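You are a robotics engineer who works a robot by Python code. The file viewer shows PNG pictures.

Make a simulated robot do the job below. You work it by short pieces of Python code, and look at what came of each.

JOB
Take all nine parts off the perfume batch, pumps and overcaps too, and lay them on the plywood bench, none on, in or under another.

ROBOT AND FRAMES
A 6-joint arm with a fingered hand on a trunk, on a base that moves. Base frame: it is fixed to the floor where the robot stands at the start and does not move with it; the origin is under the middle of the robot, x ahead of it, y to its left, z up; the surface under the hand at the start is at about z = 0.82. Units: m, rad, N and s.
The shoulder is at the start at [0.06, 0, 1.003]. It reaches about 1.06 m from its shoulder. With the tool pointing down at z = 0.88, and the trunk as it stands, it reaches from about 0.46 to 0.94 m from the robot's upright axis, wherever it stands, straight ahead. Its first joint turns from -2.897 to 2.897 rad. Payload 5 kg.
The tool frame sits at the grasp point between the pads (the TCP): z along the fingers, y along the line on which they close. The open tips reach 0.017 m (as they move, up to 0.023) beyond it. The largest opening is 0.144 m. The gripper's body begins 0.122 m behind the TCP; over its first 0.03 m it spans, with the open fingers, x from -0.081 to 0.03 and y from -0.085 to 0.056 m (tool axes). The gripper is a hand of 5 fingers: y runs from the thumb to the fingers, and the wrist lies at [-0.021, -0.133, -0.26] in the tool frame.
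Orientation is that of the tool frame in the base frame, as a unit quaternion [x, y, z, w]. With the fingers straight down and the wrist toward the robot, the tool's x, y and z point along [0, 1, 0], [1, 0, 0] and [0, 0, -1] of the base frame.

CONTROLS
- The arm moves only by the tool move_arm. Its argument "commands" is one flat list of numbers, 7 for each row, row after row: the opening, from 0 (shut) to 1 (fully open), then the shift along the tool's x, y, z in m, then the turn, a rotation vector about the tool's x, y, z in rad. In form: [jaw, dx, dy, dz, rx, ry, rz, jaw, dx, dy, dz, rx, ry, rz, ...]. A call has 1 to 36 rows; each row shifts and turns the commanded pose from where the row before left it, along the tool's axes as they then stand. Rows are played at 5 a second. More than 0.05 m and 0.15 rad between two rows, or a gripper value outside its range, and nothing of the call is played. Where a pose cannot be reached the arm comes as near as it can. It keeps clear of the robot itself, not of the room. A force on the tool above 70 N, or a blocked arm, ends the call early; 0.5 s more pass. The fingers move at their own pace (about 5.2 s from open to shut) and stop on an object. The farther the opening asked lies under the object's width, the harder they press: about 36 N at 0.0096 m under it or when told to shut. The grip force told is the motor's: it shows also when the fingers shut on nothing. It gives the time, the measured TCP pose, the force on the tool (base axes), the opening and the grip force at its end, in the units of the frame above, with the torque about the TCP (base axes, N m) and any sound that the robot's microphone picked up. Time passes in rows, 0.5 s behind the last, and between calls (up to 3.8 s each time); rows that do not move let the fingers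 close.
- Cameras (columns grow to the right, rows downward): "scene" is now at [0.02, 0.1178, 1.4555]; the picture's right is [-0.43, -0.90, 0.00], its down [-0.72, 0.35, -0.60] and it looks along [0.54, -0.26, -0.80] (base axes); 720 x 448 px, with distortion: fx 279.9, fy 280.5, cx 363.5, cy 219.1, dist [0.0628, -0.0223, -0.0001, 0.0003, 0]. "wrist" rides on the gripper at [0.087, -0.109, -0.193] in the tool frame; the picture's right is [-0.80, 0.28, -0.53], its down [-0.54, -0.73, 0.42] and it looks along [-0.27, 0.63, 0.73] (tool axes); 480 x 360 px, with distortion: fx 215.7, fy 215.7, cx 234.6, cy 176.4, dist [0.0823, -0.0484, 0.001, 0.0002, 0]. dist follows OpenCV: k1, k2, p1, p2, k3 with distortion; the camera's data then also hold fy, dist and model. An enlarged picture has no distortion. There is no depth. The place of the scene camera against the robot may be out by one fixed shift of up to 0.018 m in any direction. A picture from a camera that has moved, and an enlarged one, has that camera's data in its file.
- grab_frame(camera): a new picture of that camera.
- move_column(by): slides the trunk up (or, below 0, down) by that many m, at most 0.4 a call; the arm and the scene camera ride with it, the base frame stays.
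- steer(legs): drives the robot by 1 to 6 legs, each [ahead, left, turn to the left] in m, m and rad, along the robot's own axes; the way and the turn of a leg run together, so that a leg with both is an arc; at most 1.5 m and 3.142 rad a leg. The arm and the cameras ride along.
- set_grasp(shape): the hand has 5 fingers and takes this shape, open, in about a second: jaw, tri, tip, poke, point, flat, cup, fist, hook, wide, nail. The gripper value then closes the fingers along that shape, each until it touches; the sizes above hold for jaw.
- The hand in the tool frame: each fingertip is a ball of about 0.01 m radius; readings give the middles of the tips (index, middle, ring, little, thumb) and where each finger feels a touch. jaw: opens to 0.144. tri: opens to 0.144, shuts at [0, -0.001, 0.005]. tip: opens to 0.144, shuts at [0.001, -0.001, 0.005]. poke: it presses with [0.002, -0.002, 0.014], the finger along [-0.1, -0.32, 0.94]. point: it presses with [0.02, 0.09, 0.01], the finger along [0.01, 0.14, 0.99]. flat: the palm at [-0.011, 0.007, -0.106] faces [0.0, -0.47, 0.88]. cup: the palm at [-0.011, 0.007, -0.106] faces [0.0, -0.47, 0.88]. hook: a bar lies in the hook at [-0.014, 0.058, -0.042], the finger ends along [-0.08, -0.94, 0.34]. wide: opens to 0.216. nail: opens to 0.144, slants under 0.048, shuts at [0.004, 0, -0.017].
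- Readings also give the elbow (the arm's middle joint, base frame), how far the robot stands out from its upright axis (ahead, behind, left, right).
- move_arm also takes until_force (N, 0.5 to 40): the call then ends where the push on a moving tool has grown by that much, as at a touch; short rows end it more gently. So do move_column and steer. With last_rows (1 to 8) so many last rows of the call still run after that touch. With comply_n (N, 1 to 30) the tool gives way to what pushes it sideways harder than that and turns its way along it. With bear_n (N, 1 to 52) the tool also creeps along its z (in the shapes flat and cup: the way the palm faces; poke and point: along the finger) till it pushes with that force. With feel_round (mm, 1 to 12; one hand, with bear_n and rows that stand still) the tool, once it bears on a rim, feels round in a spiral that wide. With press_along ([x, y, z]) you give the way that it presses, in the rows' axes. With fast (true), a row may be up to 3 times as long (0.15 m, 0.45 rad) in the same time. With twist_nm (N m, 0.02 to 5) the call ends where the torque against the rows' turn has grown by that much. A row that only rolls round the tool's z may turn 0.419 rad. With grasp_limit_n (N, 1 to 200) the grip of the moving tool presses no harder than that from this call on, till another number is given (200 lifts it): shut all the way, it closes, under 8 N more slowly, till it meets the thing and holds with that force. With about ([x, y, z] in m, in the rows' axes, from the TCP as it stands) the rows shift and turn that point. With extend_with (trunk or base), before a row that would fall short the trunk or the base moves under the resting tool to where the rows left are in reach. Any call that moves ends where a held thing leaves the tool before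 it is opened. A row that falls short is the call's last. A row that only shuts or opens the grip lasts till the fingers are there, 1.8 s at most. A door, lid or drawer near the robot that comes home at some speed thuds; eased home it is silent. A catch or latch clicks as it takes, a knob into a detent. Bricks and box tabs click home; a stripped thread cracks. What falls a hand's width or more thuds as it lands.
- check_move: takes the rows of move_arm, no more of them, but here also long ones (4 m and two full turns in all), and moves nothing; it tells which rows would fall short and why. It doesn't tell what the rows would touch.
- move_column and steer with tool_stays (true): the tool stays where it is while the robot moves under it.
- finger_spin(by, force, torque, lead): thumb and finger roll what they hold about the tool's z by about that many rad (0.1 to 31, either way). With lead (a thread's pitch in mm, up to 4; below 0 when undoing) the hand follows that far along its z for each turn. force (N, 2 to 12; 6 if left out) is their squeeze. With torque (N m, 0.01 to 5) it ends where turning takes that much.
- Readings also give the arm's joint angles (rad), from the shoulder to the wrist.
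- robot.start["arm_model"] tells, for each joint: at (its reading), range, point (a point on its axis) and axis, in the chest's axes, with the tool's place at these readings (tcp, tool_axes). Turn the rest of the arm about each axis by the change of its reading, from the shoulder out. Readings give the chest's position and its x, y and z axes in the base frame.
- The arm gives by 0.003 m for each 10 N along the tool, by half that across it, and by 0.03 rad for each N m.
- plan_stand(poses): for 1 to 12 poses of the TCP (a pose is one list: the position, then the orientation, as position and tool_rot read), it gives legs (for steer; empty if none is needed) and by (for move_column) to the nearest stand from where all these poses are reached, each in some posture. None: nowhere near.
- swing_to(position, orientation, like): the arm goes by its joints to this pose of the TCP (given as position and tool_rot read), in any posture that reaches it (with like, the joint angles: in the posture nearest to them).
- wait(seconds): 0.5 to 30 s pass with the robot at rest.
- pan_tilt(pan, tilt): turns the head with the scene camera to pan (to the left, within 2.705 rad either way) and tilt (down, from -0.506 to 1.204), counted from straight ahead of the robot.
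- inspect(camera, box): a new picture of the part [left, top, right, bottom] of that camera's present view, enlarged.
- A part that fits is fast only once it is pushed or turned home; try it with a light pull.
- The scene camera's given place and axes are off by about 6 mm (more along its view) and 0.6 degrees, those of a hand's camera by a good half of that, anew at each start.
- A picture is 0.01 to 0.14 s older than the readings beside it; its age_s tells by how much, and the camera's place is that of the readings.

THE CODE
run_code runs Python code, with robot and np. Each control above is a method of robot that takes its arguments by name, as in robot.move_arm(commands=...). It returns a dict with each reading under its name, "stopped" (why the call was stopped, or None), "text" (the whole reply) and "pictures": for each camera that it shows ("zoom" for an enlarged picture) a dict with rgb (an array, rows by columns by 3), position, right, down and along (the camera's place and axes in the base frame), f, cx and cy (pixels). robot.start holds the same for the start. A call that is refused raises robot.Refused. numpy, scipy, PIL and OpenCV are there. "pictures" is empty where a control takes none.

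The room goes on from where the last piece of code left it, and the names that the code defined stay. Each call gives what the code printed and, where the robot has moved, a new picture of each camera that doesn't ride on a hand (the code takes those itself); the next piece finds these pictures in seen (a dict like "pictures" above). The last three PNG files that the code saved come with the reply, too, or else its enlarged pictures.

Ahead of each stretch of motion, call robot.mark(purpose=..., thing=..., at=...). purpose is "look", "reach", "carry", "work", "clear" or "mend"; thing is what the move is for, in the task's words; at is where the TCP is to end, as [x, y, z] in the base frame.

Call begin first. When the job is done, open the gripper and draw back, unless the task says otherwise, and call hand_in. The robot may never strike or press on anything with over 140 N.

Request:
begin()

```text
The code runs in /workdir/runs/start0.
time: 0.0
position: [0.5043, -0.1287, 1.055]
tool_rot: [0.707, 0.707, -0.001, 0.0]
ft_force: [-0.7, -0.3, 0.5]
ft_torque: [-0.03, 0.02, 0.01]
gripper_width: 0.1435
finger_force: 0.1
shape: jaw
fingertips: [[0.0085, 0.0809, 0.0054], [-0.0149, 0.0821, 0.0064], [-0.0395, 0.0829, 0.0002], [-0.0609, 0.0797, -0.0257], [-0.0001, -0.0829, 0.0035]]
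joint angles: [0.445, -0.293, 0.0, 2.051, 0.108, 0.958, -0.871]
elbow: [0.0002, 0.0289, 1.3543]
trunk travel left (down, up): [-0.412, 0.178]
robot x, y, heading: [0.0031, 0.0016, -0.002]
stands out: [0.613, 0.319, 0.319, 0.319]
chest position: [-0.0005, 0.0015, 1.0016]
chest axes: [[1.0, 0.0, -0.0003], [0.0, 1.0, -0.0001], [0.0003, 0.0001, 1.0]]
head pan, tilt: [-0.449, 0.927]
at 0 s; pictures: scene
```

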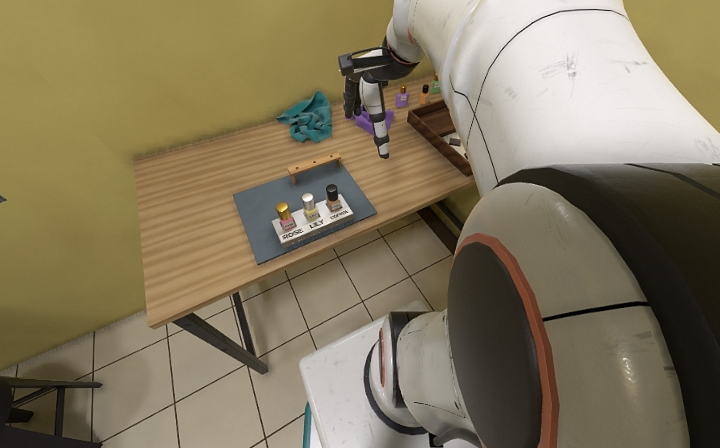

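```python
from PIL import Image
print(robot.start.keys())
print(robot.start['arm_model'])
def save(p,name): Image.fromarray(p['rgb']).save(name)
r=robot.inspect(camera='scene',box=[255,165,375,255]); z1=r['pictures']['zoom']; print({k:v for k,v in z1.items() if k!='rgb'}, z1['rgb'].shape); save(z1,'a.png')
r=robot.inspect(camera='scene',box=[220,70,480,270]); z2=r['pictures']['zoom']; save(z2,'b.png')
r=robot.grab_frame(camera='wrist'); w0=r['pictures']['wrist']; save(w0,'c.png'); print({k:v for k,v in w0.items() if k!='rgb'})
```

```text
dict_keys(['stopped', 'text', 'time', 'position', 'tool_rot', 'ft_force', 'ft_torque', 'gripper_width', 'finger_force', 'shape', 'fingertips', 'joint angles', 'elbow', 'trunk travel left (down, up)', 'robot x, y, heading', 'stands out', 'chest position', 'chest axes', 'head pan, tilt', 'pictures', 'arm_model'])
{'at': [0.44541, -0.29409, 0.0, 2.05111, 0.10786, 0.95766, -0.87057], 'range': [[-2.86234, 2.86234], [-1.46608, 2.05949], [0.0, 0.0], [0.03491, 2.56563], [-2.86234, 2.86234], [-2.86234, 2.86234], [-3.00197, 3.00197]], 'point': [[0.0597, -0.0001, -0.1714], [0.0597, -0.0001, 0.0003], [0.0319, 0.0131, 0.1018], [0.0008, 0.0278, 0.3501], [0.1238, -0.0309, 0.3643], [0.3712, -0.149, 0.3128], [0.4134, -0.149, 0.2569]], 'axis': [[0.0003, 0.0001, -1.0], [0.4308, 0.9025, 0.0003], [0.0, 0.0, 0.0], [0.4308, 0.9025, 0.0003], [0.8869, -0.4233, -0.1849], [0.83, 0.5578, -0.0006], [0.6021, -0.0001, -0.7984]], 'slides': [False, False, False, False, False, False, False], 'tcp': [0.5047, -0.1277, 0.0526], 'tool_axes': [[0.0003, 1.0, 0.0001], [1.0, -0.0003, 0.0003], [0.0003, 0.0001, -1.0]]}
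{'position': array([0.02  , 0.1178, 1.4555]), 'right': array([-4.333e-01, -9.012e-01,  3.000e-04]), 'down': array([-0.7211,  0.3465, -0.5999]), 'along': array([ 0.5406, -0.2602, -0.8001]), 'f': 1405.2, 'cx': 601.1, 'cy': 270.3, 'age_s': 0.055} (450, 720, 3)
{'position': array([ 0.3954, -0.0405,  1.2457]), 'right': array([ 0.2836, -0.7964,  0.5341]), 'down': array([-0.7266, -0.542 , -0.4224]), 'along': array([ 0.6259, -0.2683, -0.7323]), 'f': 215.7, 'cx': 234.6, 'cy': 176.4, 'fy': 215.7, 'dist': array([ 0.0823, -0.0484,  0.001 ,  0.0002,  0.    ]), 'model': 'radial', 'age_s': 0.049}
at 0 s; pictures: a.png, b.png, c.png
```

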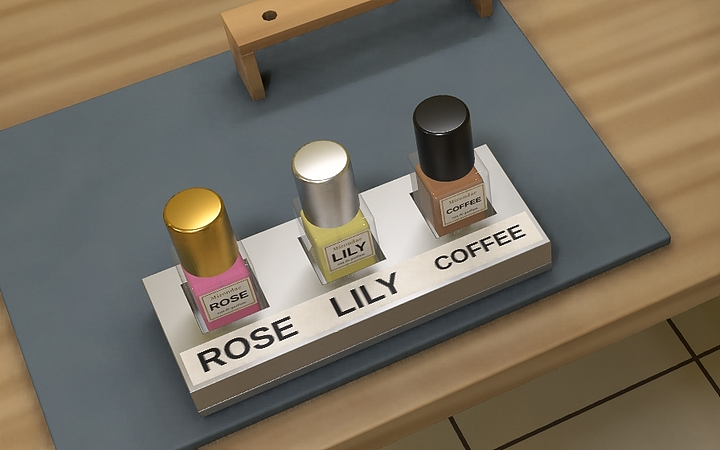

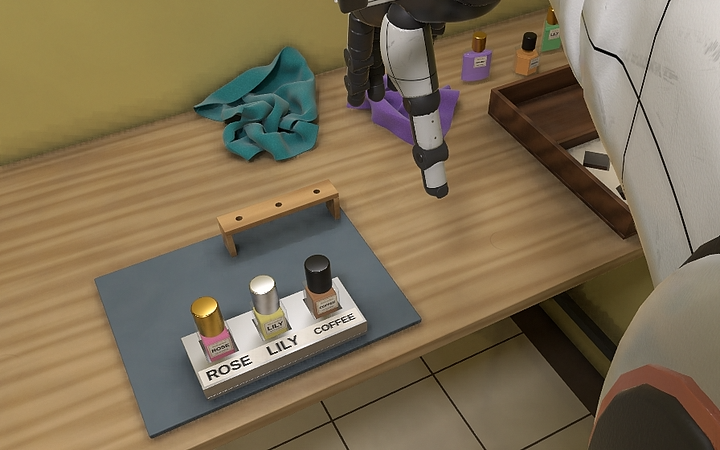

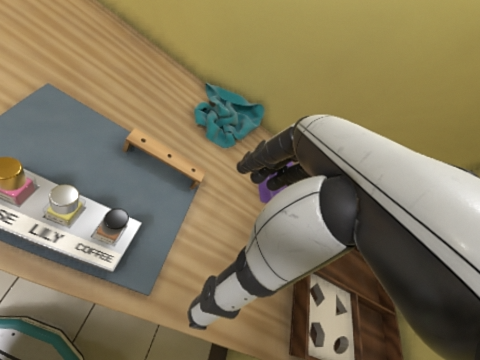

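```python
import cv2
from scipy.spatial.transform import Rotation as R
def ray(p,u,v):
    fx=p['f']; fy=p.get('fy',fx)
    if 'dist' in p:
        K=np.array([[fx,0,p['cx']],[0,fy,p['cy']],[0,0,1]])
        x,y=cv2.undistortPoints(np.array([[[u,v]]],float),K,np.array(p['dist'],float))[0,0]
    else: x,y=(u-p['cx'])/fx,(v-p['cy'])/fy
    d=np.array(p['along'])+x*np.array(p['right'])+y*np.array(p['down'])
    return np.array(p['position']),d/np.linalg.norm(d)
def onz(p,u,v,z):
    o,d=ray(p,u,v); return o+d*(z-o[2])/d[2]
def proj(p,X):
    X=np.atleast_2d(X)-np.array(p['position'])
    c=np.stack([X@p['right'],X@p['down'],X@p['along']],1)
    fx=p['f']; fy=p.get('fy',fx)
    K=np.array([[fx,0,p['cx']],[0,fy,p['cy']],[0,0,1]])
    return cv2.projectPoints(c,np.zeros(3),np.zeros(3),K,np.array(p.get('dist',np.zeros(5)),float))[0][:,0]
def tri(*obs):
    A=np.zeros((3,3));b=np.zeros(3);rs=[]
    for p,u,v in obs:
        o,d=ray(p,u,v); M=np.eye(3)-np.outer(d,d); A+=M;b+=M@o; rs.append((o,M))
    X=np.linalg.solve(A,b)
    return X,[np.linalg.norm(M@(X-o)) for o,M in rs]
np.set_printoptions(precision=4,suppress=True)
def zoom(cam,box,name=None):
    p=robot.inspect(camera=cam,box=list(map(float,box)))['pictures']['zoom']
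    if name: save(p,name)
    return p
zs1=zoom('scene',[268,195,332,245],'a.png')
zs2=zoom('scene',[298,178,362,228],'b.png')
zw=zoom('wrist',[0,140,160,290],'c.png')
print(zs1['rgb'].shape,zw['rgb'].shape)
```

```text
(450, 720, 3) (358, 480, 3)
at 0 s; pictures: a.png, b.png, c.png
```

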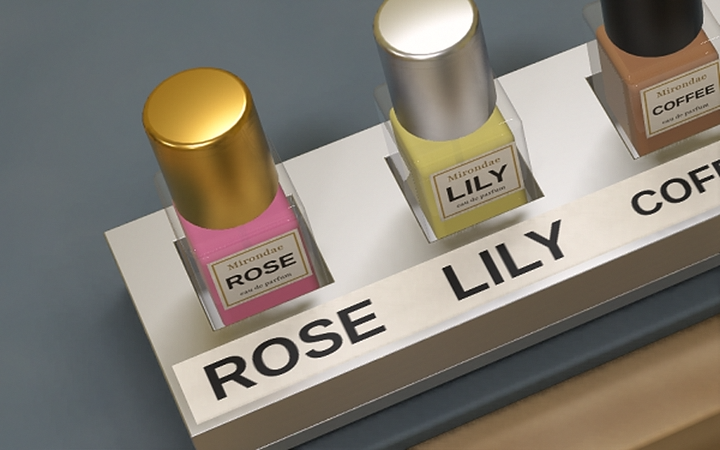

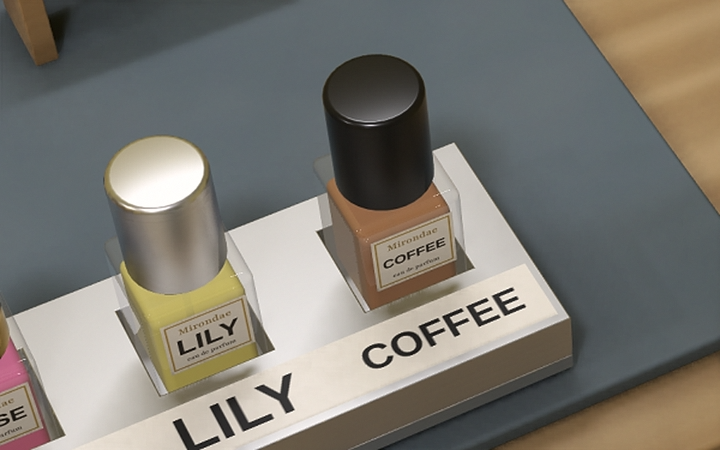

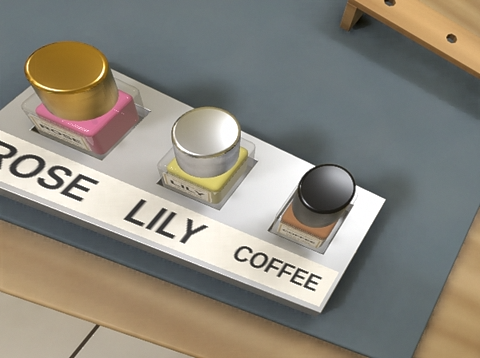

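```python
for n,o in dict(rose=[(zs1,196,106),(zw,65,66)],lily=[(zs2,156,172),(zw,206,132)],coffee=[(zs2,373,90),(zw,327,188)],
  nestBR=[(zs2,454,143),(zw,386,198)],nestFR=[(zs2,571,317),(zw,321,313)],
  rackhole1=[(z1,269,16),(zw,390,2)],rackfoot=[(z1,253,101),(zw,341,28)],
  matFR=[(z1,670,238),(w0,150,294)],matBL=[(z2,96,280),(w0,48,83)],
  pocketLilyFL=[(zs2,161,396),(zw,157,183)],pocketLilyFR=[(zs2,274,349),(zw,219,210)]).items():
    print(n,*tri(*o))
s0=robot.start['pictures']['scene']
for n,(u,v) in dict(tFL=(150,324),tBL=(134,158),tFR=(470,178),tBR=(430,79),matFL=(258,264),matBL=(233,194),matFR=(377,212),cloth=(305,141),clothL=(277,119),trayBL=(408,121),trayFL=(467,175),purple=(378,137)).items(): print(n,onz(s0,u,v,0.82))
```

```text
rose [0.4877 0.1059 0.9327] [np.float64(0.004012150834818103), np.float64(0.004012150834818213)]
lily [0.4894 0.041  0.9349] [np.float64(0.0037383958819077363), np.float64(0.0037383958819078157)]
coffee [ 0.4907 -0.0226  0.9379] [np.float64(0.0028215947098379885), np.float64(0.0028215947098379525)]
nestBR [ 0.5238 -0.0549  0.8677] [np.float64(0.0018301840759166617), np.float64(0.0018301840759166897)]
nestFR [ 0.446  -0.0593  0.8673] [np.float64(0.0015910897801369357), np.float64(0.0015910897801369)]
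rackhole1 [0.655  0.0245 0.8837] [np.float64(0.004070287453343554), np.float64(0.004070287453343658)]
rackfoot [0.6399 0.048  0.837 ] [np.float64(0.004410986716295893), np.float64(0.004410986716295684)]
matFR [ 0.4423 -0.1289  0.8358] [np.float64(0.0005129127004635221), np.float64(0.0005129127004634989)]
matBL [0.6846 0.2204 0.831 ] [np.float64(0.002174314987801107), np.float64(0.002174314987801236)]
pocketLilyFL [0.4726 0.058  0.863 ] [np.float64(0.002910688577226469), np.float64(0.002910688577226387)]
pocketLilyFR [0.4734 0.0228 0.865 ] [np.float64(0.002738636804022454), np.float64(0.002738636804022411)]
tFL [0.3944 0.4499 0.82  ]
tBL [0.9983 0.479  0.82  ]
tFR [ 0.4496 -0.4615  0.82  ]
tBR [ 1.0179 -0.6881  0.82  ]
matFL [0.4374 0.211  0.82  ]
matBL [0.7037 0.2235 0.82  ]
matFR [ 0.4556 -0.1352  0.82  ]
cloth [ 0.8514 -0.0515  0.82  ]
clothL [1.0206 0.0021 0.82  ]
trayBL [ 0.7953 -0.4428  0.82  ]
trayFL [ 0.4645 -0.4616  0.82  ]
purple [ 0.7599 -0.2962  0.82  ]
at 0 s; pictures: none, as the robot has not moved
```

```python
st=robot.start
def pose(r): return np.array(r['position']),R.from_quat(r['tool_rot'])
def tips(r):
    p,q=pose(r); return p+q.apply(np.array(r['fingertips']))
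def overlay(p,pts,name,rad=None,col=(255,0,0),scale=1):
    im=np.ascontiguousarray(p['rgb'].copy())
    if scale!=1: im=cv2.resize(im,None,fx=scale,fy=scale,interpolation=cv2.INTER_CUBIC)
    for X in np.atleast_2d(pts):
        u,v=(proj(p,X)[0]+.5)*scale-.5
        if abs(u)>5000 or abs(v)>5000: continue
        cv2.circle(im,(int(round(u)),int(round(v))),1,col,-1)
        if rad:
            d=(X-p['position'])@p['along']
            cv2.circle(im,(int(round(u)),int(round(v))),int(rad*p['f']/d*scale),col,1)
    Image.fromarray(im).save(name)
zh=zoom('scene',[335,85,405,170]); overlay(zh,tips(st),'a.png',0.01)
zh2=zoom('wrist',[170,120,320,340]); overlay(zh2,tips(st),'b.png',0.01,scale=2)
print(tips(st))
zt=zoom('scene',[120,120,330,340],'c.png')
```

```text
[[ 0.5852 -0.1202  1.0495]
 [ 0.5864 -0.1436  1.0485]
 [ 0.5872 -0.1682  1.0547]
 [ 0.584  -0.1896  1.0807]
 [ 0.4214 -0.1288  1.0516]]
at 0 s; pictures: a.png, b.png, c.png
```

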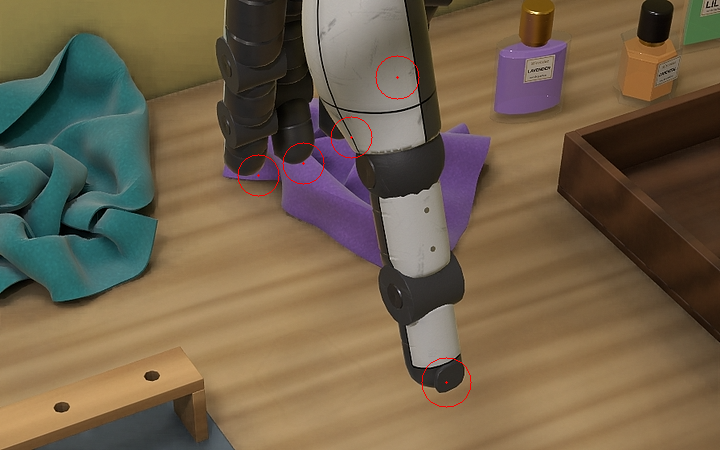

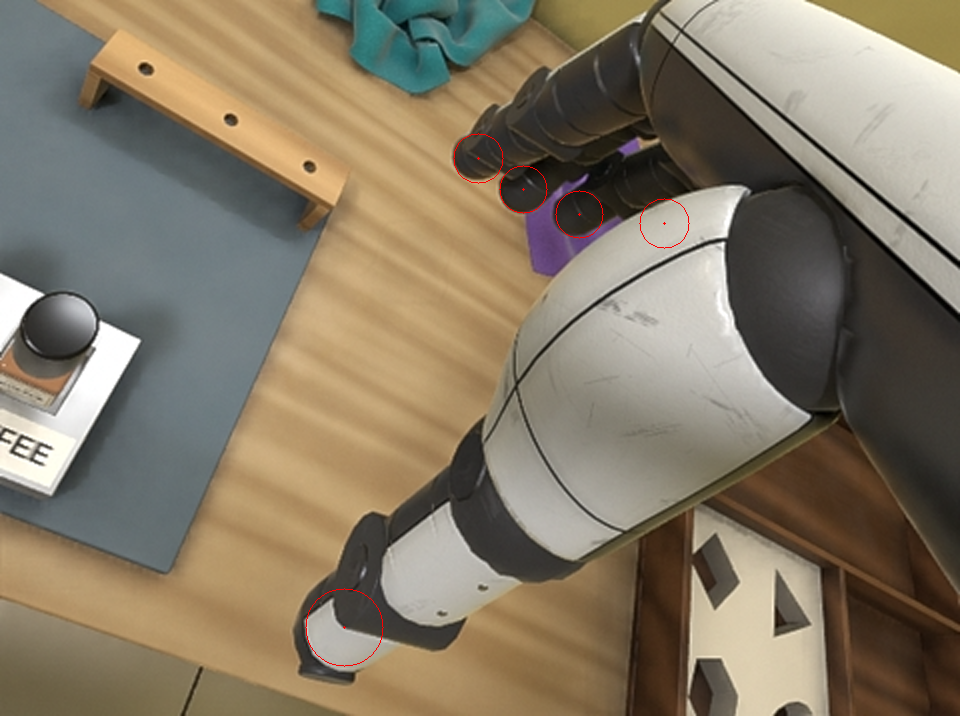

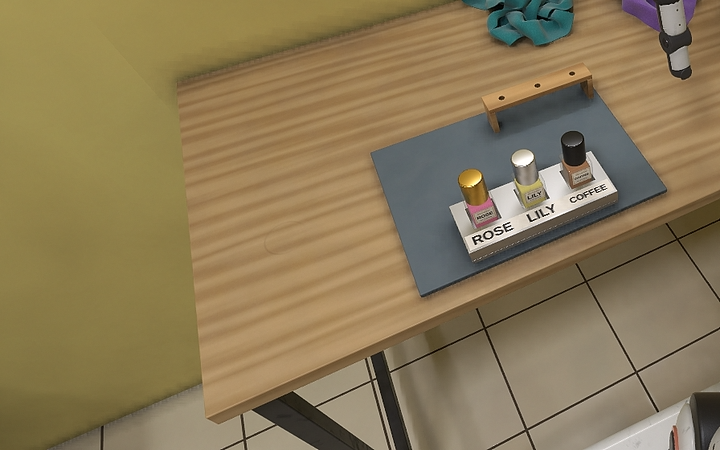

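```python
from scipy.spatial.transform import Slerp
DOWN=R.from_matrix(np.array([[0,1,0],[1,0,0],[0,0,-1]]).T)
S=dict(r=st,jaw=1.0)
def show(r):
    S['r']=r
    print({k:r[k] for k in r if k in('stopped','time','position','tool_rot','ft_force','ft_torque','gripper_width','finger_force')})
    known=('stopped','text','time','position','tool_rot','ft_force','ft_torque','gripper_width','finger_force','shape','joint angles','elbow','trunk travel left (down, up)','robot x, y, heading','stands out','chest position','chest axes','head pan, tilt','pictures')
    print('   ',{k:r[k] for k in r if k not in known})
    return r
def rows_from(poses,p0,q0):
    out=[]
    for p,q,j in poses:
        out.append([float(np.clip(j,0,1)),*q0.inv().apply(p-p0),*(q0.inv()*q).as_rotvec()]); p0,q0=p,q
    return out
def plan(wps,step=0.035,rstep=0.12,blend=0.03,start=None):
    # wps: (pos, rot or None, jaw or None); corners rounded, eased at the ends
    p0,q0=start if start else pose(S['r']); P=[p0];Q=[q0];J=[S['jaw']]
    for w in wps:
        P.append(np.array(w[0],float)); Q.append(w[1] if len(w)>1 and w[1] is not None else Q[-1]); J.append(w[2] if len(w)>2 and w[2] is not None else J[-1])
    P=np.array(P)
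    L=[max(np.linalg.norm(P[i+1]-P[i])/step,(Q[i].inv()*Q[i+1]).magnitude()/rstep,1e-3) for i in range(len(P)-1)]
    T=np.r_[0,np.cumsum(L)]; sl=Slerp(T,R.concatenate(Q))
    def lin(t): return np.array([np.interp(t,T,P[:,k]) for k in range(3)])
    def pos(t):
        for i in range(1,len(P)-1):
            b=min(blend/step,L[i-1]/2,L[i]/2)
            if b>0 and abs(t-T[i])<b:
                s=(t-T[i]+b)/(2*b); return (1-s)**2*lin(T[i]-b)+2*s*(1-s)*P[i]+s*s*lin(T[i]+b)
        return lin(t)
    n=int(np.ceil(T[-1]+1.1)) if T[-1]>1 else 1
    w=np.ones(n)
    if n>2: w[0]=0.5; w[-1]=0.4
    ts=np.minimum(np.cumsum(w)/w.sum()*T[-1],T[-1])
    return rows_from([(pos(t),sl(t),np.interp(t,T,J)) for t in ts],p0,q0)
def play(rows,**kw):
    for i in range(0,len(rows),36):
        ch=rows[i:i+36]
        r=robot.move_arm(commands=[float(x) for row in ch for x in row],**kw); S['jaw']=ch[-1][0]; show(r)
        if r['stopped']: break
    return r
def chk(rows):
    print(robot.check_move(commands=[float(x) for row in rows[:36] for x in row])['text'])
robot.mark(purpose='reach',thing='coffee overcap',at=[0.495,-0.02,0.92])
r=show(robot.set_grasp(shape='tri')); print(r['text'])
rows=plan([([0.495,-0.018,0.985],DOWN,0.55)],step=0.02)
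chk(rows)
```

```text
{'stopped': None, 'time': 0.9, 'position': [0.5041, -0.1287, 1.0552], 'tool_rot': [0.707, 0.707, -0.001, 0.0], 'ft_force': [0.8, -0.1, 0.9], 'ft_torque': [-0.02, -0.01, -0.02], 'gripper_width': 0.1433, 'finger_force': 0.1}
    {'fingertips': [[0.0125, 0.0806, 0.0049], [-0.0136, 0.0824, 0.0058], [-0.0363, -0.0098, -0.0748], [-0.0523, -0.013, -0.0798], [-0.0001, -0.0829, 0.0035]]}
time: 0.9
position: [0.5041, -0.1287, 1.0552]
tool_rot: [0.707, 0.707, -0.001, 0.0]
ft_force: [0.8, -0.1, 0.9]
ft_torque: [-0.02, -0.01, -0.02]
gripper_width: 0.1433
finger_force: 0.1
shape: tri
fingertips: [[0.0125, 0.0806, 0.0049], [-0.0136, 0.0824, 0.0058], [-0.0363, -0.0098, -0.0748], [-0.0523, -0.013, -0.0798], [-0.0001, -0.0829, 0.0035]]
joint angles: [0.445, -0.295, 0.0, 2.051, 0.106, 0.956, -0.869]
elbow: [0.0002, 0.0289, 1.3543]
trunk travel left (down, up): [-0.412, 0.178]
robot x, y, heading: [0.0031, 0.0016, -0.002]
stands out: [0.613, 0.319, 0.319, 0.319]
chest position: [-0.0005, 0.0015, 1.0016]
chest axes: [[1.0, 0.0, -0.0003], [0.0, 1.0, -0.0001], [0.0003, 0.0001, 1.0]]
head pan, tilt: [-0.449, 0.927]
every row is in reach
fingertips at the last pose, as now bent (base frame): [[0.577, -0.005, 0.979], [0.578, -0.03, 0.978], [0.486, -0.053, 1.059], [0.483, -0.069, 1.064], [0.413, -0.017, 0.981]]
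at 1 s; pictures: scene
```

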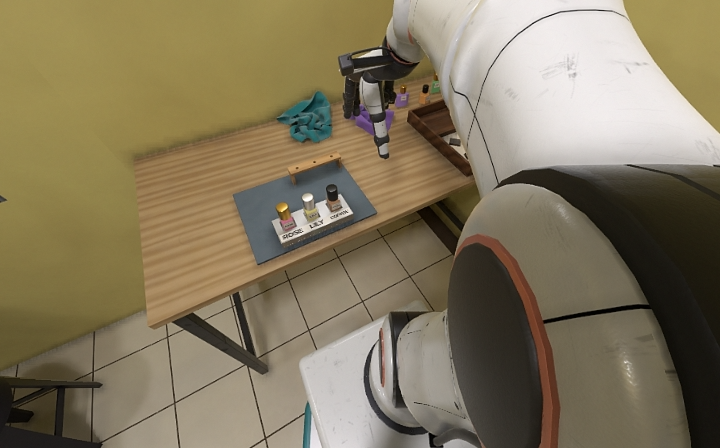

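```python
zw0=zoom('wrist',[0,110,220,300]); r0=S['r']
zw0a=zoom('wrist',[0,140,100,240]); zw0b=zoom('wrist',[70,185,170,285])
r=play(rows); r1=r
w1=robot.grab_frame(camera='wrist')['pictures']['wrist']; overlay(w1,tips(r),'a.png',0.01,scale=2)
def zoom_at(cam,X,half,name=None,scale=1):
    p=robot.grab_frame(camera=cam)['pictures'][cam]
    u,v=proj(p,np.array(X))[0]; H,W=p['rgb'].shape[:2]
    hv=half*H/W
    z=zoom(cam,[max(0,u-half),max(0,v-hv),min(W,u+half),min(H,v+hv)])
    if name:
        im=z['rgb']
        if scale!=1: im=cv2.resize(im,None,fx=scale,fy=scale,interpolation=cv2.INTER_CUBIC)
        Image.fromarray(im).save(name)
    return z
zw1=zoom_at('wrist',[0.49,0.04,0.9],105,'b.png',2)
Image.fromarray(cv2.resize(zw['rgb'],None,fx=2,fy=2,interpolation=cv2.INTER_CUBIC)).save('c.png')
```

```text
{'stopped': None, 'time': 3.0, 'position': [0.4967, -0.0165, 0.984], 'tool_rot': [0.707, 0.707, -0.001, 0.001], 'ft_force': [0.0, 0.2, 0.1], 'ft_torque': [0.0, -0.03, 0.03], 'gripper_width': 0.0772, 'finger_force': 0.0}
    {'fingertips': [[0.0118, 0.0467, 0.0063], [-0.0127, 0.0501, 0.0055], [-0.0364, -0.0098, -0.0802], [-0.0512, -0.0104, -0.0886], [0.0002, -0.0486, 0.0046]], "joints allow a turn about the tool's z of": [0.0, 0.0]}
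at 3 s; pictures: scene, a.png, b.png, c.png
```

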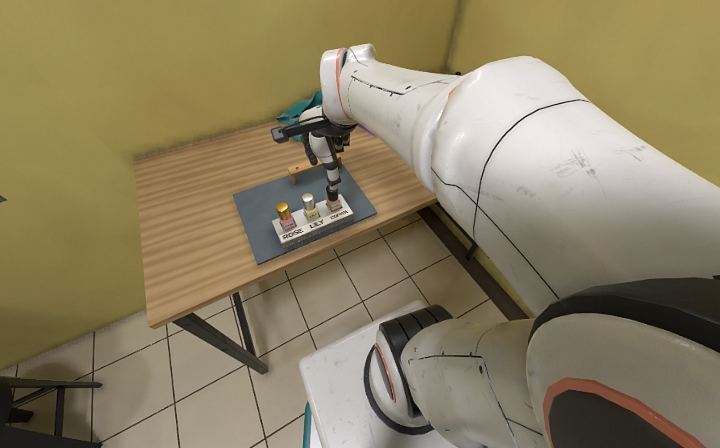

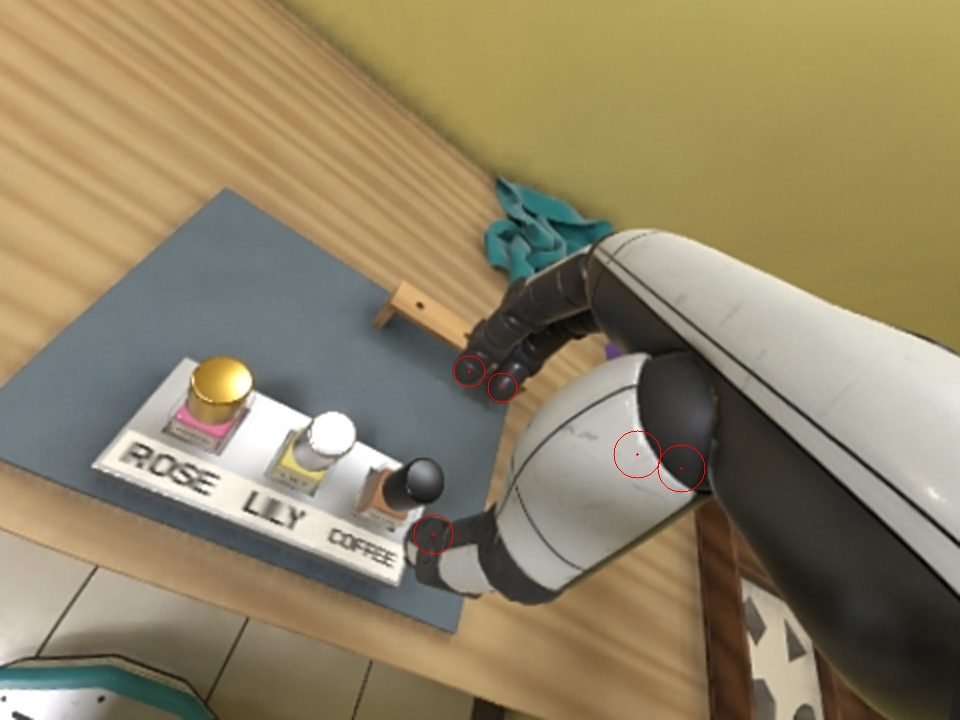

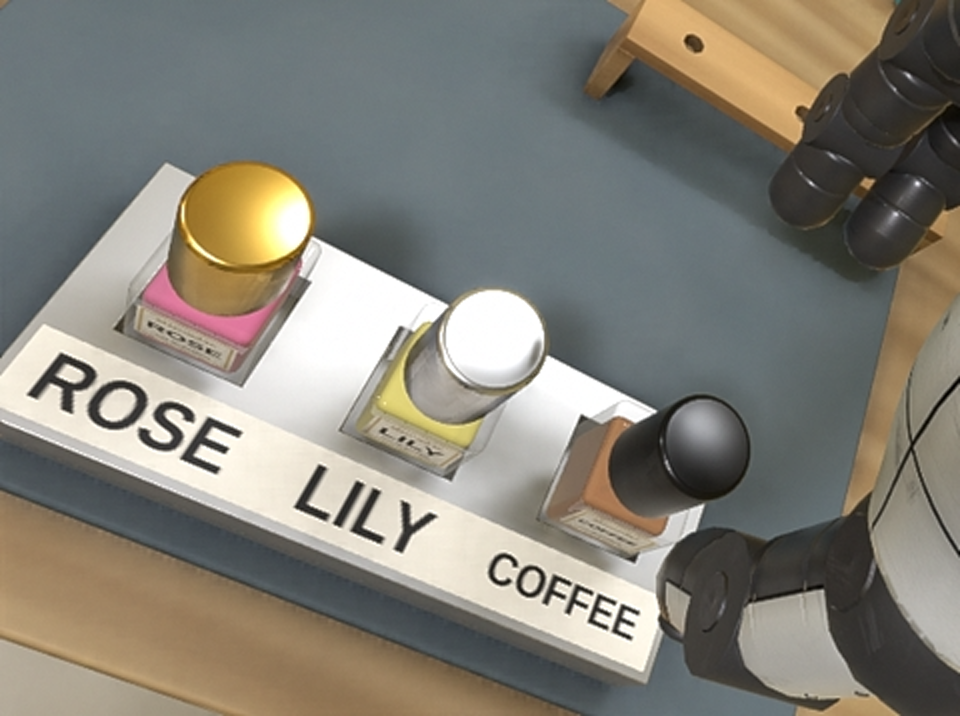

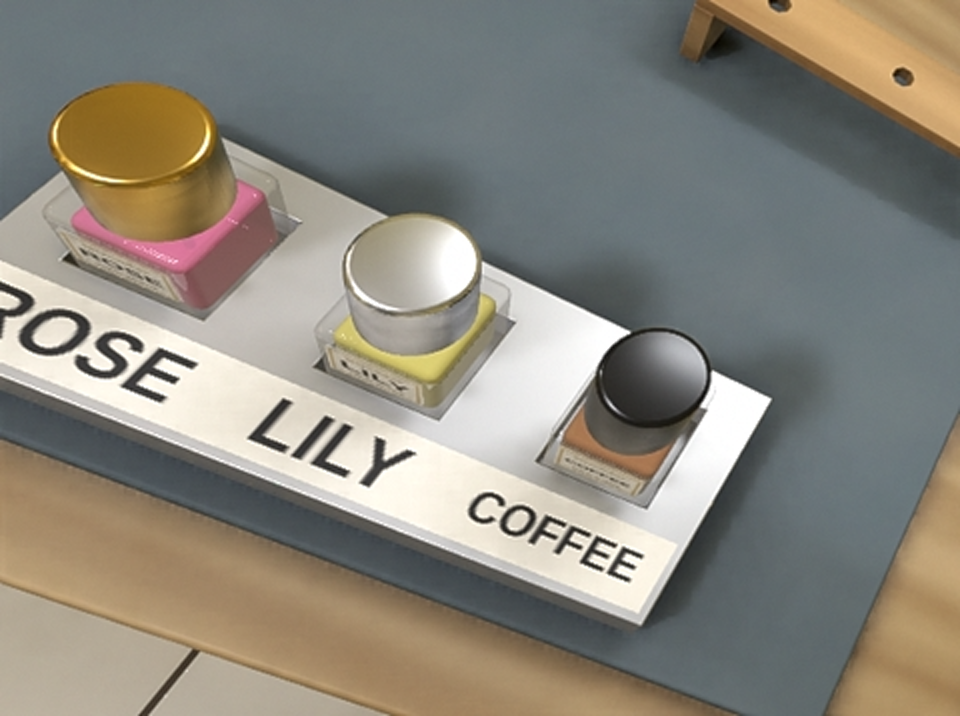

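```python
from scipy.optimize import least_squares
h=lambda p,u,v,s=2:(p,(u+.5)/s-.5,(v+.5)/s-.5)
OBS=dict(
 rose=[(zs1,196,106),h(zw,134,133),h(zw1,246,215)],
 lily=[(zs2,156,172),h(zw,413,263),h(zw1,492,339)],
 coffee=[(zs2,373,90),h(zw,654,376),h(zw1,706,446)],
 nestBR=[(zs2,454,143),h(zw,771,399)],
 nestBL=[(zs1,105,232),h(zw1,166,163)],
 nestFR=[(zs2,571,317),h(zw,641,625),h(zw1,647,684)],
 hole1=[(z1,269,16),h(zw,779,3),h(zw1,694,43)],
 foot=[(z1,253,101),h(zw,681,56),h(zw1,585,93)],
 matFR=[(z1,670,238),h(zh2,171,571),h(w1,456,632)],
 matBL=[(z2,96,280),(w0,48,83),h(w1,226,187)],
 pLFL=[(zs2,161,396),h(zw,312,367),h(zw1,339,430)],
 pLFR=[(zs2,274,349),h(zw,439,420),h(zw1,450,479)],
 pRFL=[(zs1,213,331),h(zw,59,260),h(zw1,113,328)],
 pRFR=[(zs1,335,281),h(zw,202,320),h(zw1,241,386)],
 pCFR=[(zs2,475,267),h(zw,645,506),h(zw1,635,561)],
 pCBL=[(zs2,317,231),h(zw1,582,415)],
)
for n,o in OBS.items():
    if len(o)==3: print(n,*tri(*o[1:]))
def is_scene(p): return p['position'][2]>1.38 and p['position'][0]<0.15
CAL=dict(s=np.zeros(6),w=np.zeros(6))
def cor(p,c=None):
    if p.get('cor'): return p
    if c is None: c=CAL['s'] if is_scene(p) else CAL['w']
    M=np.array([p['right'],p['down'],p['along']]).T
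    M2=M@R.from_rotvec(c[3:]).as_matrix()
    q=dict(p); q['position']=np.array(p['position'])+M@c[:3]; q['right'],q['down'],q['along']=M2.T; q['cor']=True
    return q
names=list(OBS)
def bundle():
    names=list(OBS)
    X0=np.array([tri(*OBS[n])[0] for n in names])
    def res(x):
        cs,cw=x[:6],x[6:12]; X=dict(zip(names,x[12:].reshape(-1,3))); out=[]
        for n in names:
            for p,u,v in OBS[n]:
                q=cor(p,cs if is_scene(p) else cw); sg=np.hypot(1.0,0.001*p['f'])
                out+=list((proj(q,X[n])[0]-[u,v])/sg)
        out+=list(cs[:3]/0.011)+list(cs[3:]/0.008)+list(cw[:3]/0.0025)+list(cw[3:]/0.005)
        for grp in (['rose','lily','coffee'],['nestBR','nestBL','nestFR','pLFL','pLFR','pRFL','pRFR','pCFR','pCBL'],['matFR','matBL','foot']):
            z=np.array([X[n][2] for n in grp]); out+=list((z-z.mean())/0.0005)
        for p,P,u,v,sg in KNOWN:
            out+=list((proj(cor(p,cs if is_scene(p) else cw),P)[0]-[u,v])/sg)
        return np.array(out)
    s=least_squares(res,np.r_[np.zeros(12),X0.ravel()],x_scale=0.001)
    CAL['s'],CAL['w']=s.x[:6],s.x[6:12]; print(CAL,s.cost,len(s.fun))
    return dict(zip(names,s.x[12:].reshape(-1,3)))
KNOWN=[]
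X=bundle()
for n in X: print(n,X[n])
overlay(cor(zw1),tips(r1),'a.png',0.01,scale=2)
zh3=zoom('scene',[285,130,365,215]); overlay(cor(zh3),tips(r1),'b.png',0.01)
```

```text
rose [0.4881 0.107  0.9203] [np.float64(0.0007255215151526413), np.float64(0.0007255215151526995)]
lily [0.4909 0.0412 0.9207] [np.float64(0.0007728905399890231), np.float64(0.0007728905399888024)]
coffee [ 0.4931 -0.0243  0.9232] [np.float64(0.0007270804795863678), np.float64(0.0007270804795863929)]
nestFR [ 0.4468 -0.061   0.853 ] [np.float64(0.0007118777280820518), np.float64(0.000711877728082203)]
hole1 [0.6587 0.0239 0.8735] [np.float64(0.00016160030733634712), np.float64(0.000161600307336242)]
foot [0.6417 0.047  0.8273] [np.float64(0.00019148256842485087), np.float64(0.00019148256842486513)]
matFR [ 0.4424 -0.1324  0.8224] [np.float64(0.0007927312885634897), np.float64(0.0007927312885635769)]
matBL [0.6891 0.2245 0.8213] [np.float64(4.6446983386287246e-05), np.float64(4.6446983386288946e-05)]
pLFL [0.4721 0.0583 0.8523] [np.float64(0.0006061842022067587), np.float64(0.0006061842022068242)]
pLFR [0.4745 0.0225 0.8505] [np.float64(0.0005698167320424014), np.float64(0.0005698167320424472)]
pRFL [0.4691 0.1239 0.852 ] [np.float64(0.00047913462151989017), np.float64(0.00047913462151986323)]
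pRFR [0.4707 0.0878 0.8525] [np.float64(0.0006438339638367743), np.float64(0.0006438339638366482)]
pCFR [ 0.4772 -0.0421  0.8537] [np.float64(0.0007147758460994993), np.float64(0.0007147758460993876)]
{'s': array([ 0.0066,  0.0103,  0.0055,  0.0015, -0.0026, -0.0036]), 'w': array([ 0.0002, -0.0006, -0.0002, -0.0044, -0.0054, -0.0071])} 10.550102985790057 117
rose [0.4849 0.1065 0.9221]
lily [0.4883 0.0412 0.9222]
coffee [ 0.4915 -0.0241  0.9223]
nestBR [ 0.524  -0.057   0.8522]
nestBL [0.5135 0.1426 0.8523]
nestFR [ 0.4446 -0.0615  0.8523]
hole1 [0.6561 0.0249 0.8717]
foot [0.6406 0.0483 0.8234]
matFR [ 0.4399 -0.1322  0.8232]
matBL [0.6802 0.2218 0.8233]
pLFL [0.4692 0.0582 0.8523]
pLFR [0.4714 0.0224 0.8522]
pRFL [0.4658 0.1236 0.8523]
pRFR [0.4677 0.0876 0.8523]
pCFR [ 0.475  -0.0426  0.8523]
pCBL [ 0.5084 -0.0054  0.8523]
at 3 s; pictures: a.png, b.png
```

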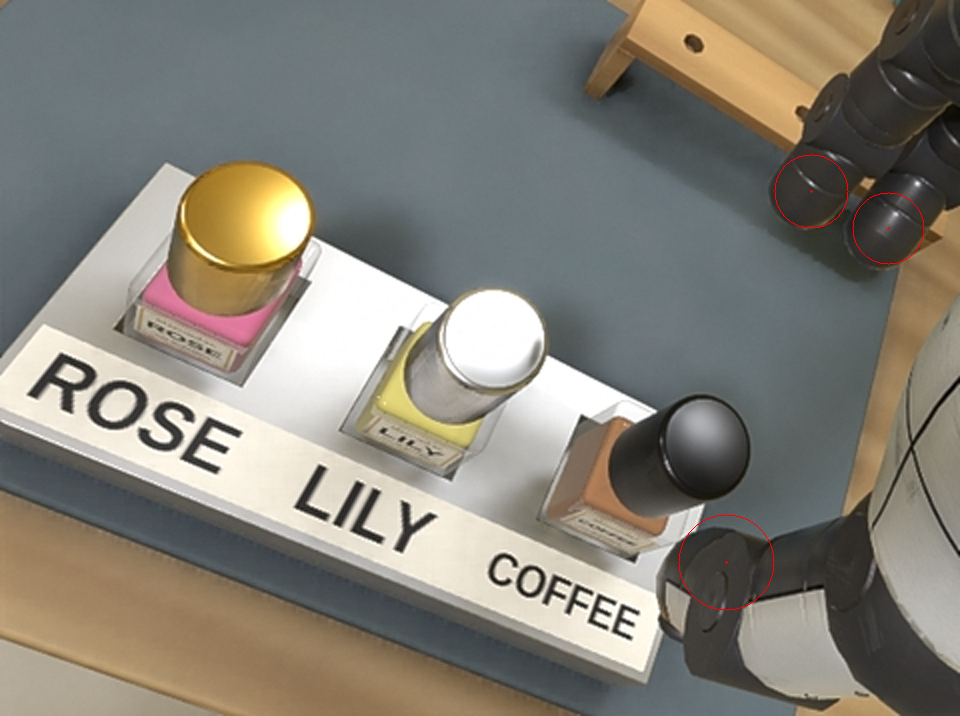

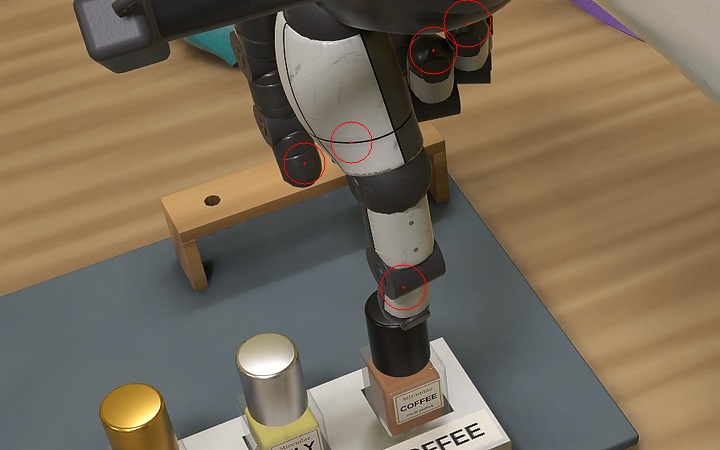

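```python
t1=tips(r1); t0=tips(st)
KNOWN=[(zw1,t1[0],403.2,95.0,1.5),(zw1,t1[1],440.3,115.8,1.5),(zh3,t1[0],300,165,2.5),(zh,t0[0],245,156,3),(zh,t0[1],293,144,3)]
X=bundle()
for n in X: print(n,X[n])
def circ(c,r,n=40):
    a=np.linspace(0,2*np.pi,n,endpoint=False); return np.array(c)+np.c_[r*np.cos(a),r*np.sin(a),0*a]
pts=np.vstack([circ(X[n]-[0,0,dz],0.0145) for n in('rose','lily','coffee') for dz in (0.001,0.038)])
overlay(cor(zs2),pts,'a.png',scale=1.5); overlay(cor(zw1),pts,'b.png',scale=2)
```

```text
{'s': array([ 0.0078,  0.0097,  0.0042,  0.0023, -0.0026, -0.0034]), 'w': array([ 0.0014, -0.0008, -0.0001, -0.0042, -0.0036, -0.0079])} 12.489931059800199 127
rose [0.4858 0.1052 0.9225]
lily [0.4891 0.0399 0.9226]
coffee [ 0.4924 -0.0255  0.9227]
nestBR [ 0.5251 -0.0586  0.8524]
nestBL [0.5145 0.1414 0.8524]
nestFR [ 0.4456 -0.0631  0.8525]
hole1 [0.657  0.0236 0.8725]
foot [0.642  0.0469 0.8236]
matFR [ 0.4408 -0.134   0.8234]
matBL [0.6816 0.2207 0.8235]
pLFL [0.4702 0.0568 0.8524]
pLFR [0.4724 0.021  0.8524]
pRFL [0.4667 0.1224 0.8524]
pRFR [0.4686 0.0863 0.8525]
pCFR [ 0.476  -0.0442  0.8524]
pCBL [ 0.5095 -0.0069  0.8524]
at 3 s; pictures: a.png, b.png
```

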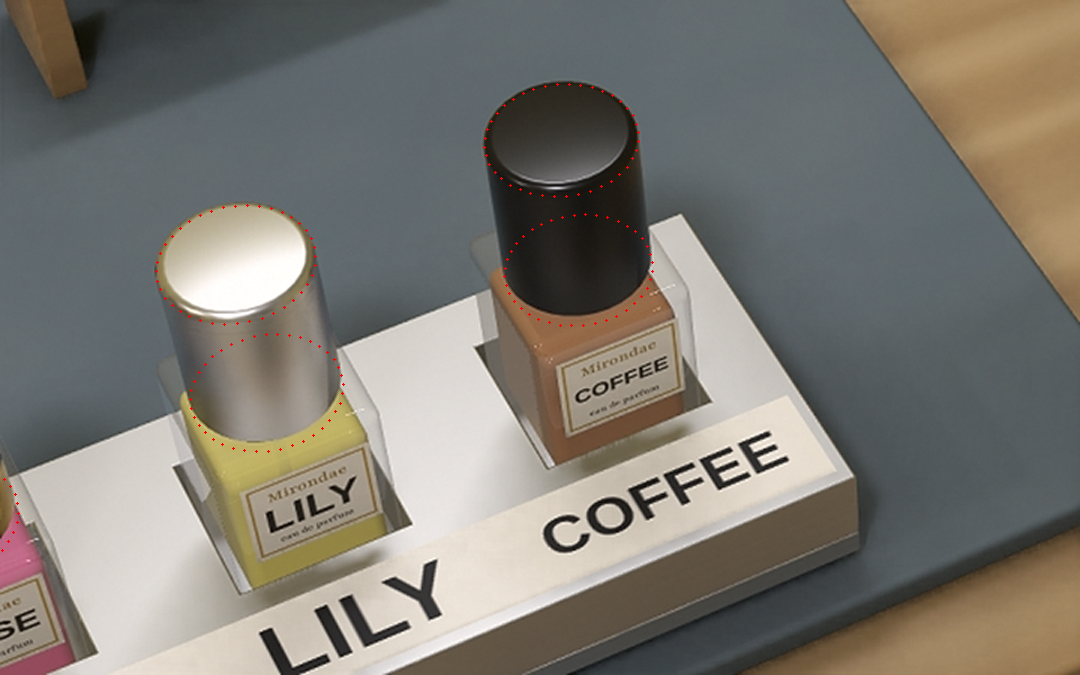

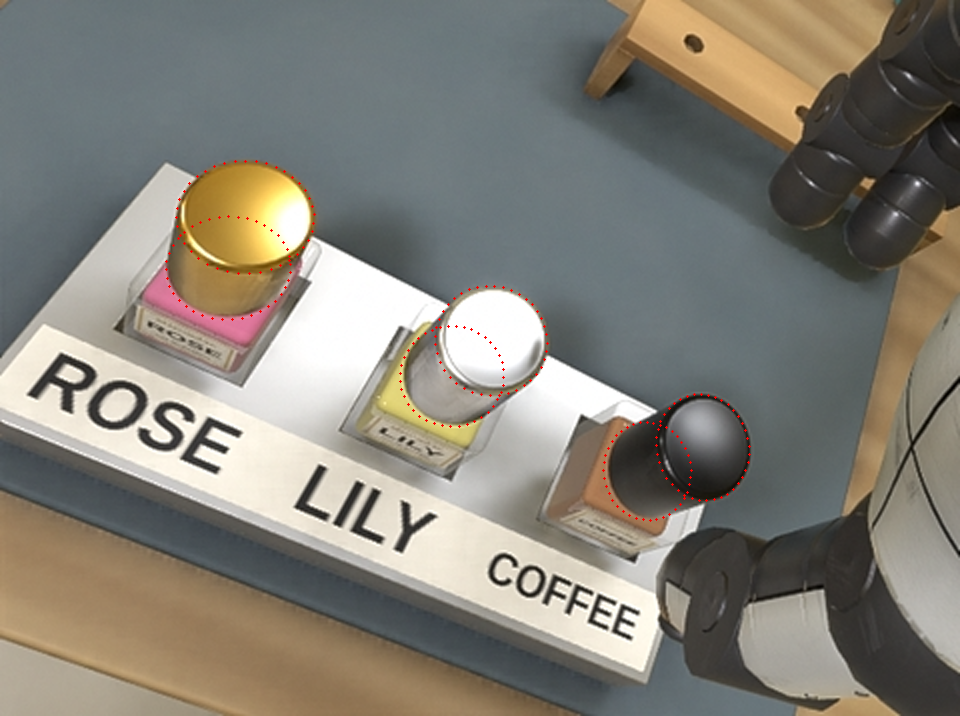

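```python
C={n:X[n][:2].copy() for n in('rose','lily','coffee')}
g=np.r_[C['coffee']-[0.0016,0],0.912]
robot.mark(purpose='reach',thing='coffee overcap',at=g.tolist())
r=play(plan([(g+[0,0,0.03],DOWN,0.36),(g,DOWN,0.30)],step=0.015))
def hold(j,n=1): return [[j,0,0,0,0,0,0]]*n
z=zoom_at('wrist',g-[0,0,0.01],60); overlay(cor(z),tips(r),'a.png',0.01,scale=2)
if np.linalg.norm(np.array(r['position'])-g)<0.003 and not r['stopped']:
    r=play(hold(0,2),grasp_limit_n=15)
    z=zoom_at('wrist',g-[0,0,0.01],60); overlay(cor(z),tips(r),'b.png',0.01,scale=2)
    print(r['text'])
```

```text
{'stopped': None, 'time': 4.7, 'position': [0.4918, -0.0248, 0.9122], 'tool_rot': [0.707, 0.707, -0.001, 0.0], 'ft_force': [-0.1, -0.7, 0.7], 'ft_torque': [-0.01, -0.03, -0.03], 'gripper_width': 0.0428, 'finger_force': 0.1}
    {'fingertips': [[0.0142, 0.0308, 0.0057], [-0.0127, 0.0307, 0.005], [-0.035, -0.0101, -0.0795], [-0.0519, -0.0122, -0.0883], [0.0, -0.0314, 0.0037]], "joints allow a turn about the tool's z of": [0.0, 0.0]}
{'stopped': None, 'time': 6.6, 'position': [0.4916, -0.0247, 0.912], 'tool_rot': [0.707, 0.707, -0.001, 0.0], 'ft_force': [0.0, -0.6, -1.1], 'ft_torque': [-0.03, 0.0, -0.05], 'gripper_width': 0.0221, 'finger_force': 15.0}
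    {'mean force': [0.31, -0.02, 0.18], 'fingertips': [[0.0132, 0.0206, 0.0052], [-0.0116, 0.0199, 0.0056], [-0.0352, -0.0088, -0.0884], [-0.0526, -0.0104, -0.0955], [-0.0004, -0.0192, 0.0044]], 'touch': [[0.0079, 0.0146, 0.0059], [-0.0084, 0.0139, 0.0043], None, None, [0.0004, -0.0101, 0.0038]], "joints allow a turn about the tool's z of": [0.0, 0.0]}
time: 6.6
position: [0.4916, -0.0247, 0.912]
tool_rot: [0.707, 0.707, -0.001, 0.0]
ft_force: [0.0, -0.6, -1.1]
mean force: [0.31, -0.02, 0.18]
ft_torque: [-0.03, 0.0, -0.05]
gripper_width: 0.0221
finger_force: 15.0
shape: tri
fingertips: [[0.0132, 0.0206, 0.0052], [-0.0116, 0.0199, 0.0056], [-0.0352, -0.0088, -0.0884], [-0.0526, -0.0104, -0.0955], [-0.0004, -0.0192, 0.0044]]
touch: [[0.0079, 0.0146, 0.0059], [-0.0084, 0.0139, 0.0043], -, -, [0.0004, -0.0101, 0.0038]]
joint angles: [0.155, -0.309, 0.0, 2.423, 0.124, 0.463, -0.466]
elbow: [-0.0094, 0.0125, 1.3507]
joints allow a turn about the tool's z of: [0.0, 0.0]
trunk travel left (down, up): [-0.412, 0.178]
robot x, y, heading: [0.0031, 0.0016, -0.002]
stands out: [0.568, 0.319, 0.319, 0.319]
chest position: [-0.0005, 0.0017, 1.0016]
chest axes: [[1.0, 0.0, -0.0003], [0.0, 1.0, -0.0003], [0.0003, 0.0003, 1.0]]
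head pan, tilt: [-0.449, 0.927]
at 7 s; pictures: scene, a.png, b.png
```

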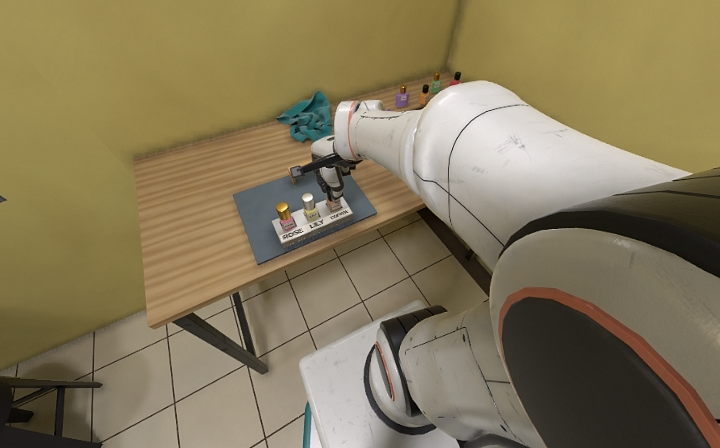

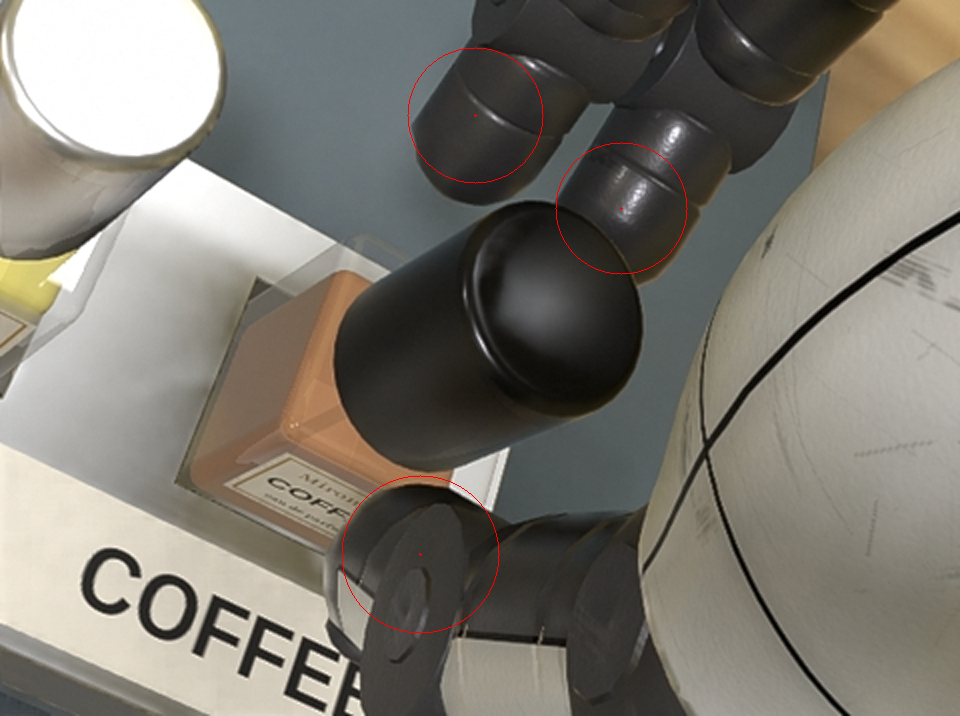

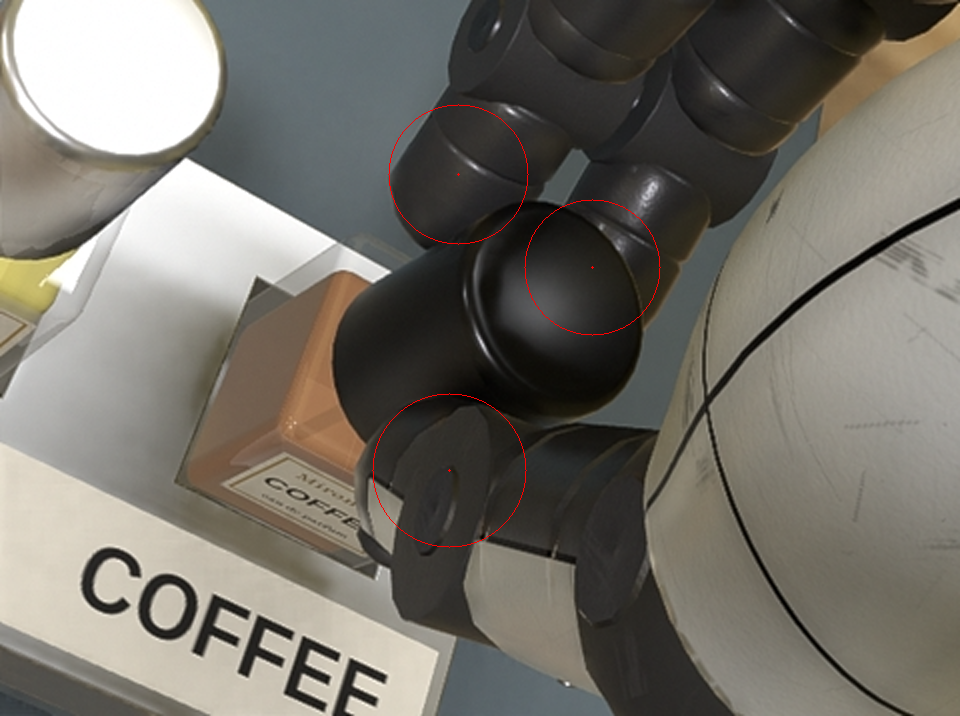

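```python
robot.mark(purpose='work',thing='coffee overcap',at=(g+[0,0,0.015]).tolist())
r=play([[0,0,0,-0.003,0,0,0]]*5,until_force=20); print(r['text'])
z=zoom_at('wrist',g-[0,0,0.01],70,'a.png',2)
z=zoom('scene',[298,178,362,228],'b.png')
```

```text
{'stopped': None, 'time': 8.0, 'position': [0.4908, -0.0257, 0.9277], 'tool_rot': [0.707, 0.707, -0.001, 0.001], 'ft_force': [0.1, -0.3, -1.4], 'ft_torque': [-0.04, -0.05, -0.02], 'gripper_width': 0.0221, 'finger_force': 14.7}
    {'fingertips': [[0.0132, 0.0206, 0.0052], [-0.0116, 0.0199, 0.0056], [-0.0361, -0.0061, -0.0925], [-0.0529, -0.008, -0.0999], [-0.0004, -0.0192, 0.0044]], 'touch': [[0.0074, 0.0149, 0.0051], [-0.0084, 0.0143, 0.0046], None, None, [0.0012, -0.0097, 0.0035]], "joints allow a turn about the tool's z of": [0.0, 0.0]}
time: 8.0
position: [0.4908, -0.0257, 0.9277]
tool_rot: [0.707, 0.707, -0.001, 0.001]
ft_force: [0.1, -0.3, -1.4]
ft_torque: [-0.04, -0.05, -0.02]
gripper_width: 0.0221
finger_force: 14.7
shape: tri
fingertips: [[0.0132, 0.0206, 0.0052], [-0.0116, 0.0199, 0.0056], [-0.0361, -0.0061, -0.0925], [-0.0529, -0.008, -0.0999], [-0.0004, -0.0192, 0.0044]]
touch: [[0.0074, 0.0149, 0.0051], [-0.0084, 0.0143, 0.0046], -, -, [0.0012, -0.0097, 0.0035]]
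joint angles: [0.157, -0.332, 0.0, 2.402, 0.091, 0.51, -0.456]
elbow: [-0.0172, 0.0118, 1.3504]
joints allow a turn about the tool's z of: [0.0, 0.0]
trunk travel left (down, up): [-0.412, 0.178]
robot x, y, heading: [0.0031, 0.0016, -0.002]
stands out: [0.568, 0.319, 0.319, 0.319]
chest position: [-0.0006, 0.0017, 1.0016]
chest axes: [[1.0, 0.0, -0.0002], [0.0, 1.0, -0.0003], [0.0002, 0.0003, 1.0]]
head pan, tilt: [-0.449, 0.927]
at 8 s; pictures: scene, a.png, b.png
```

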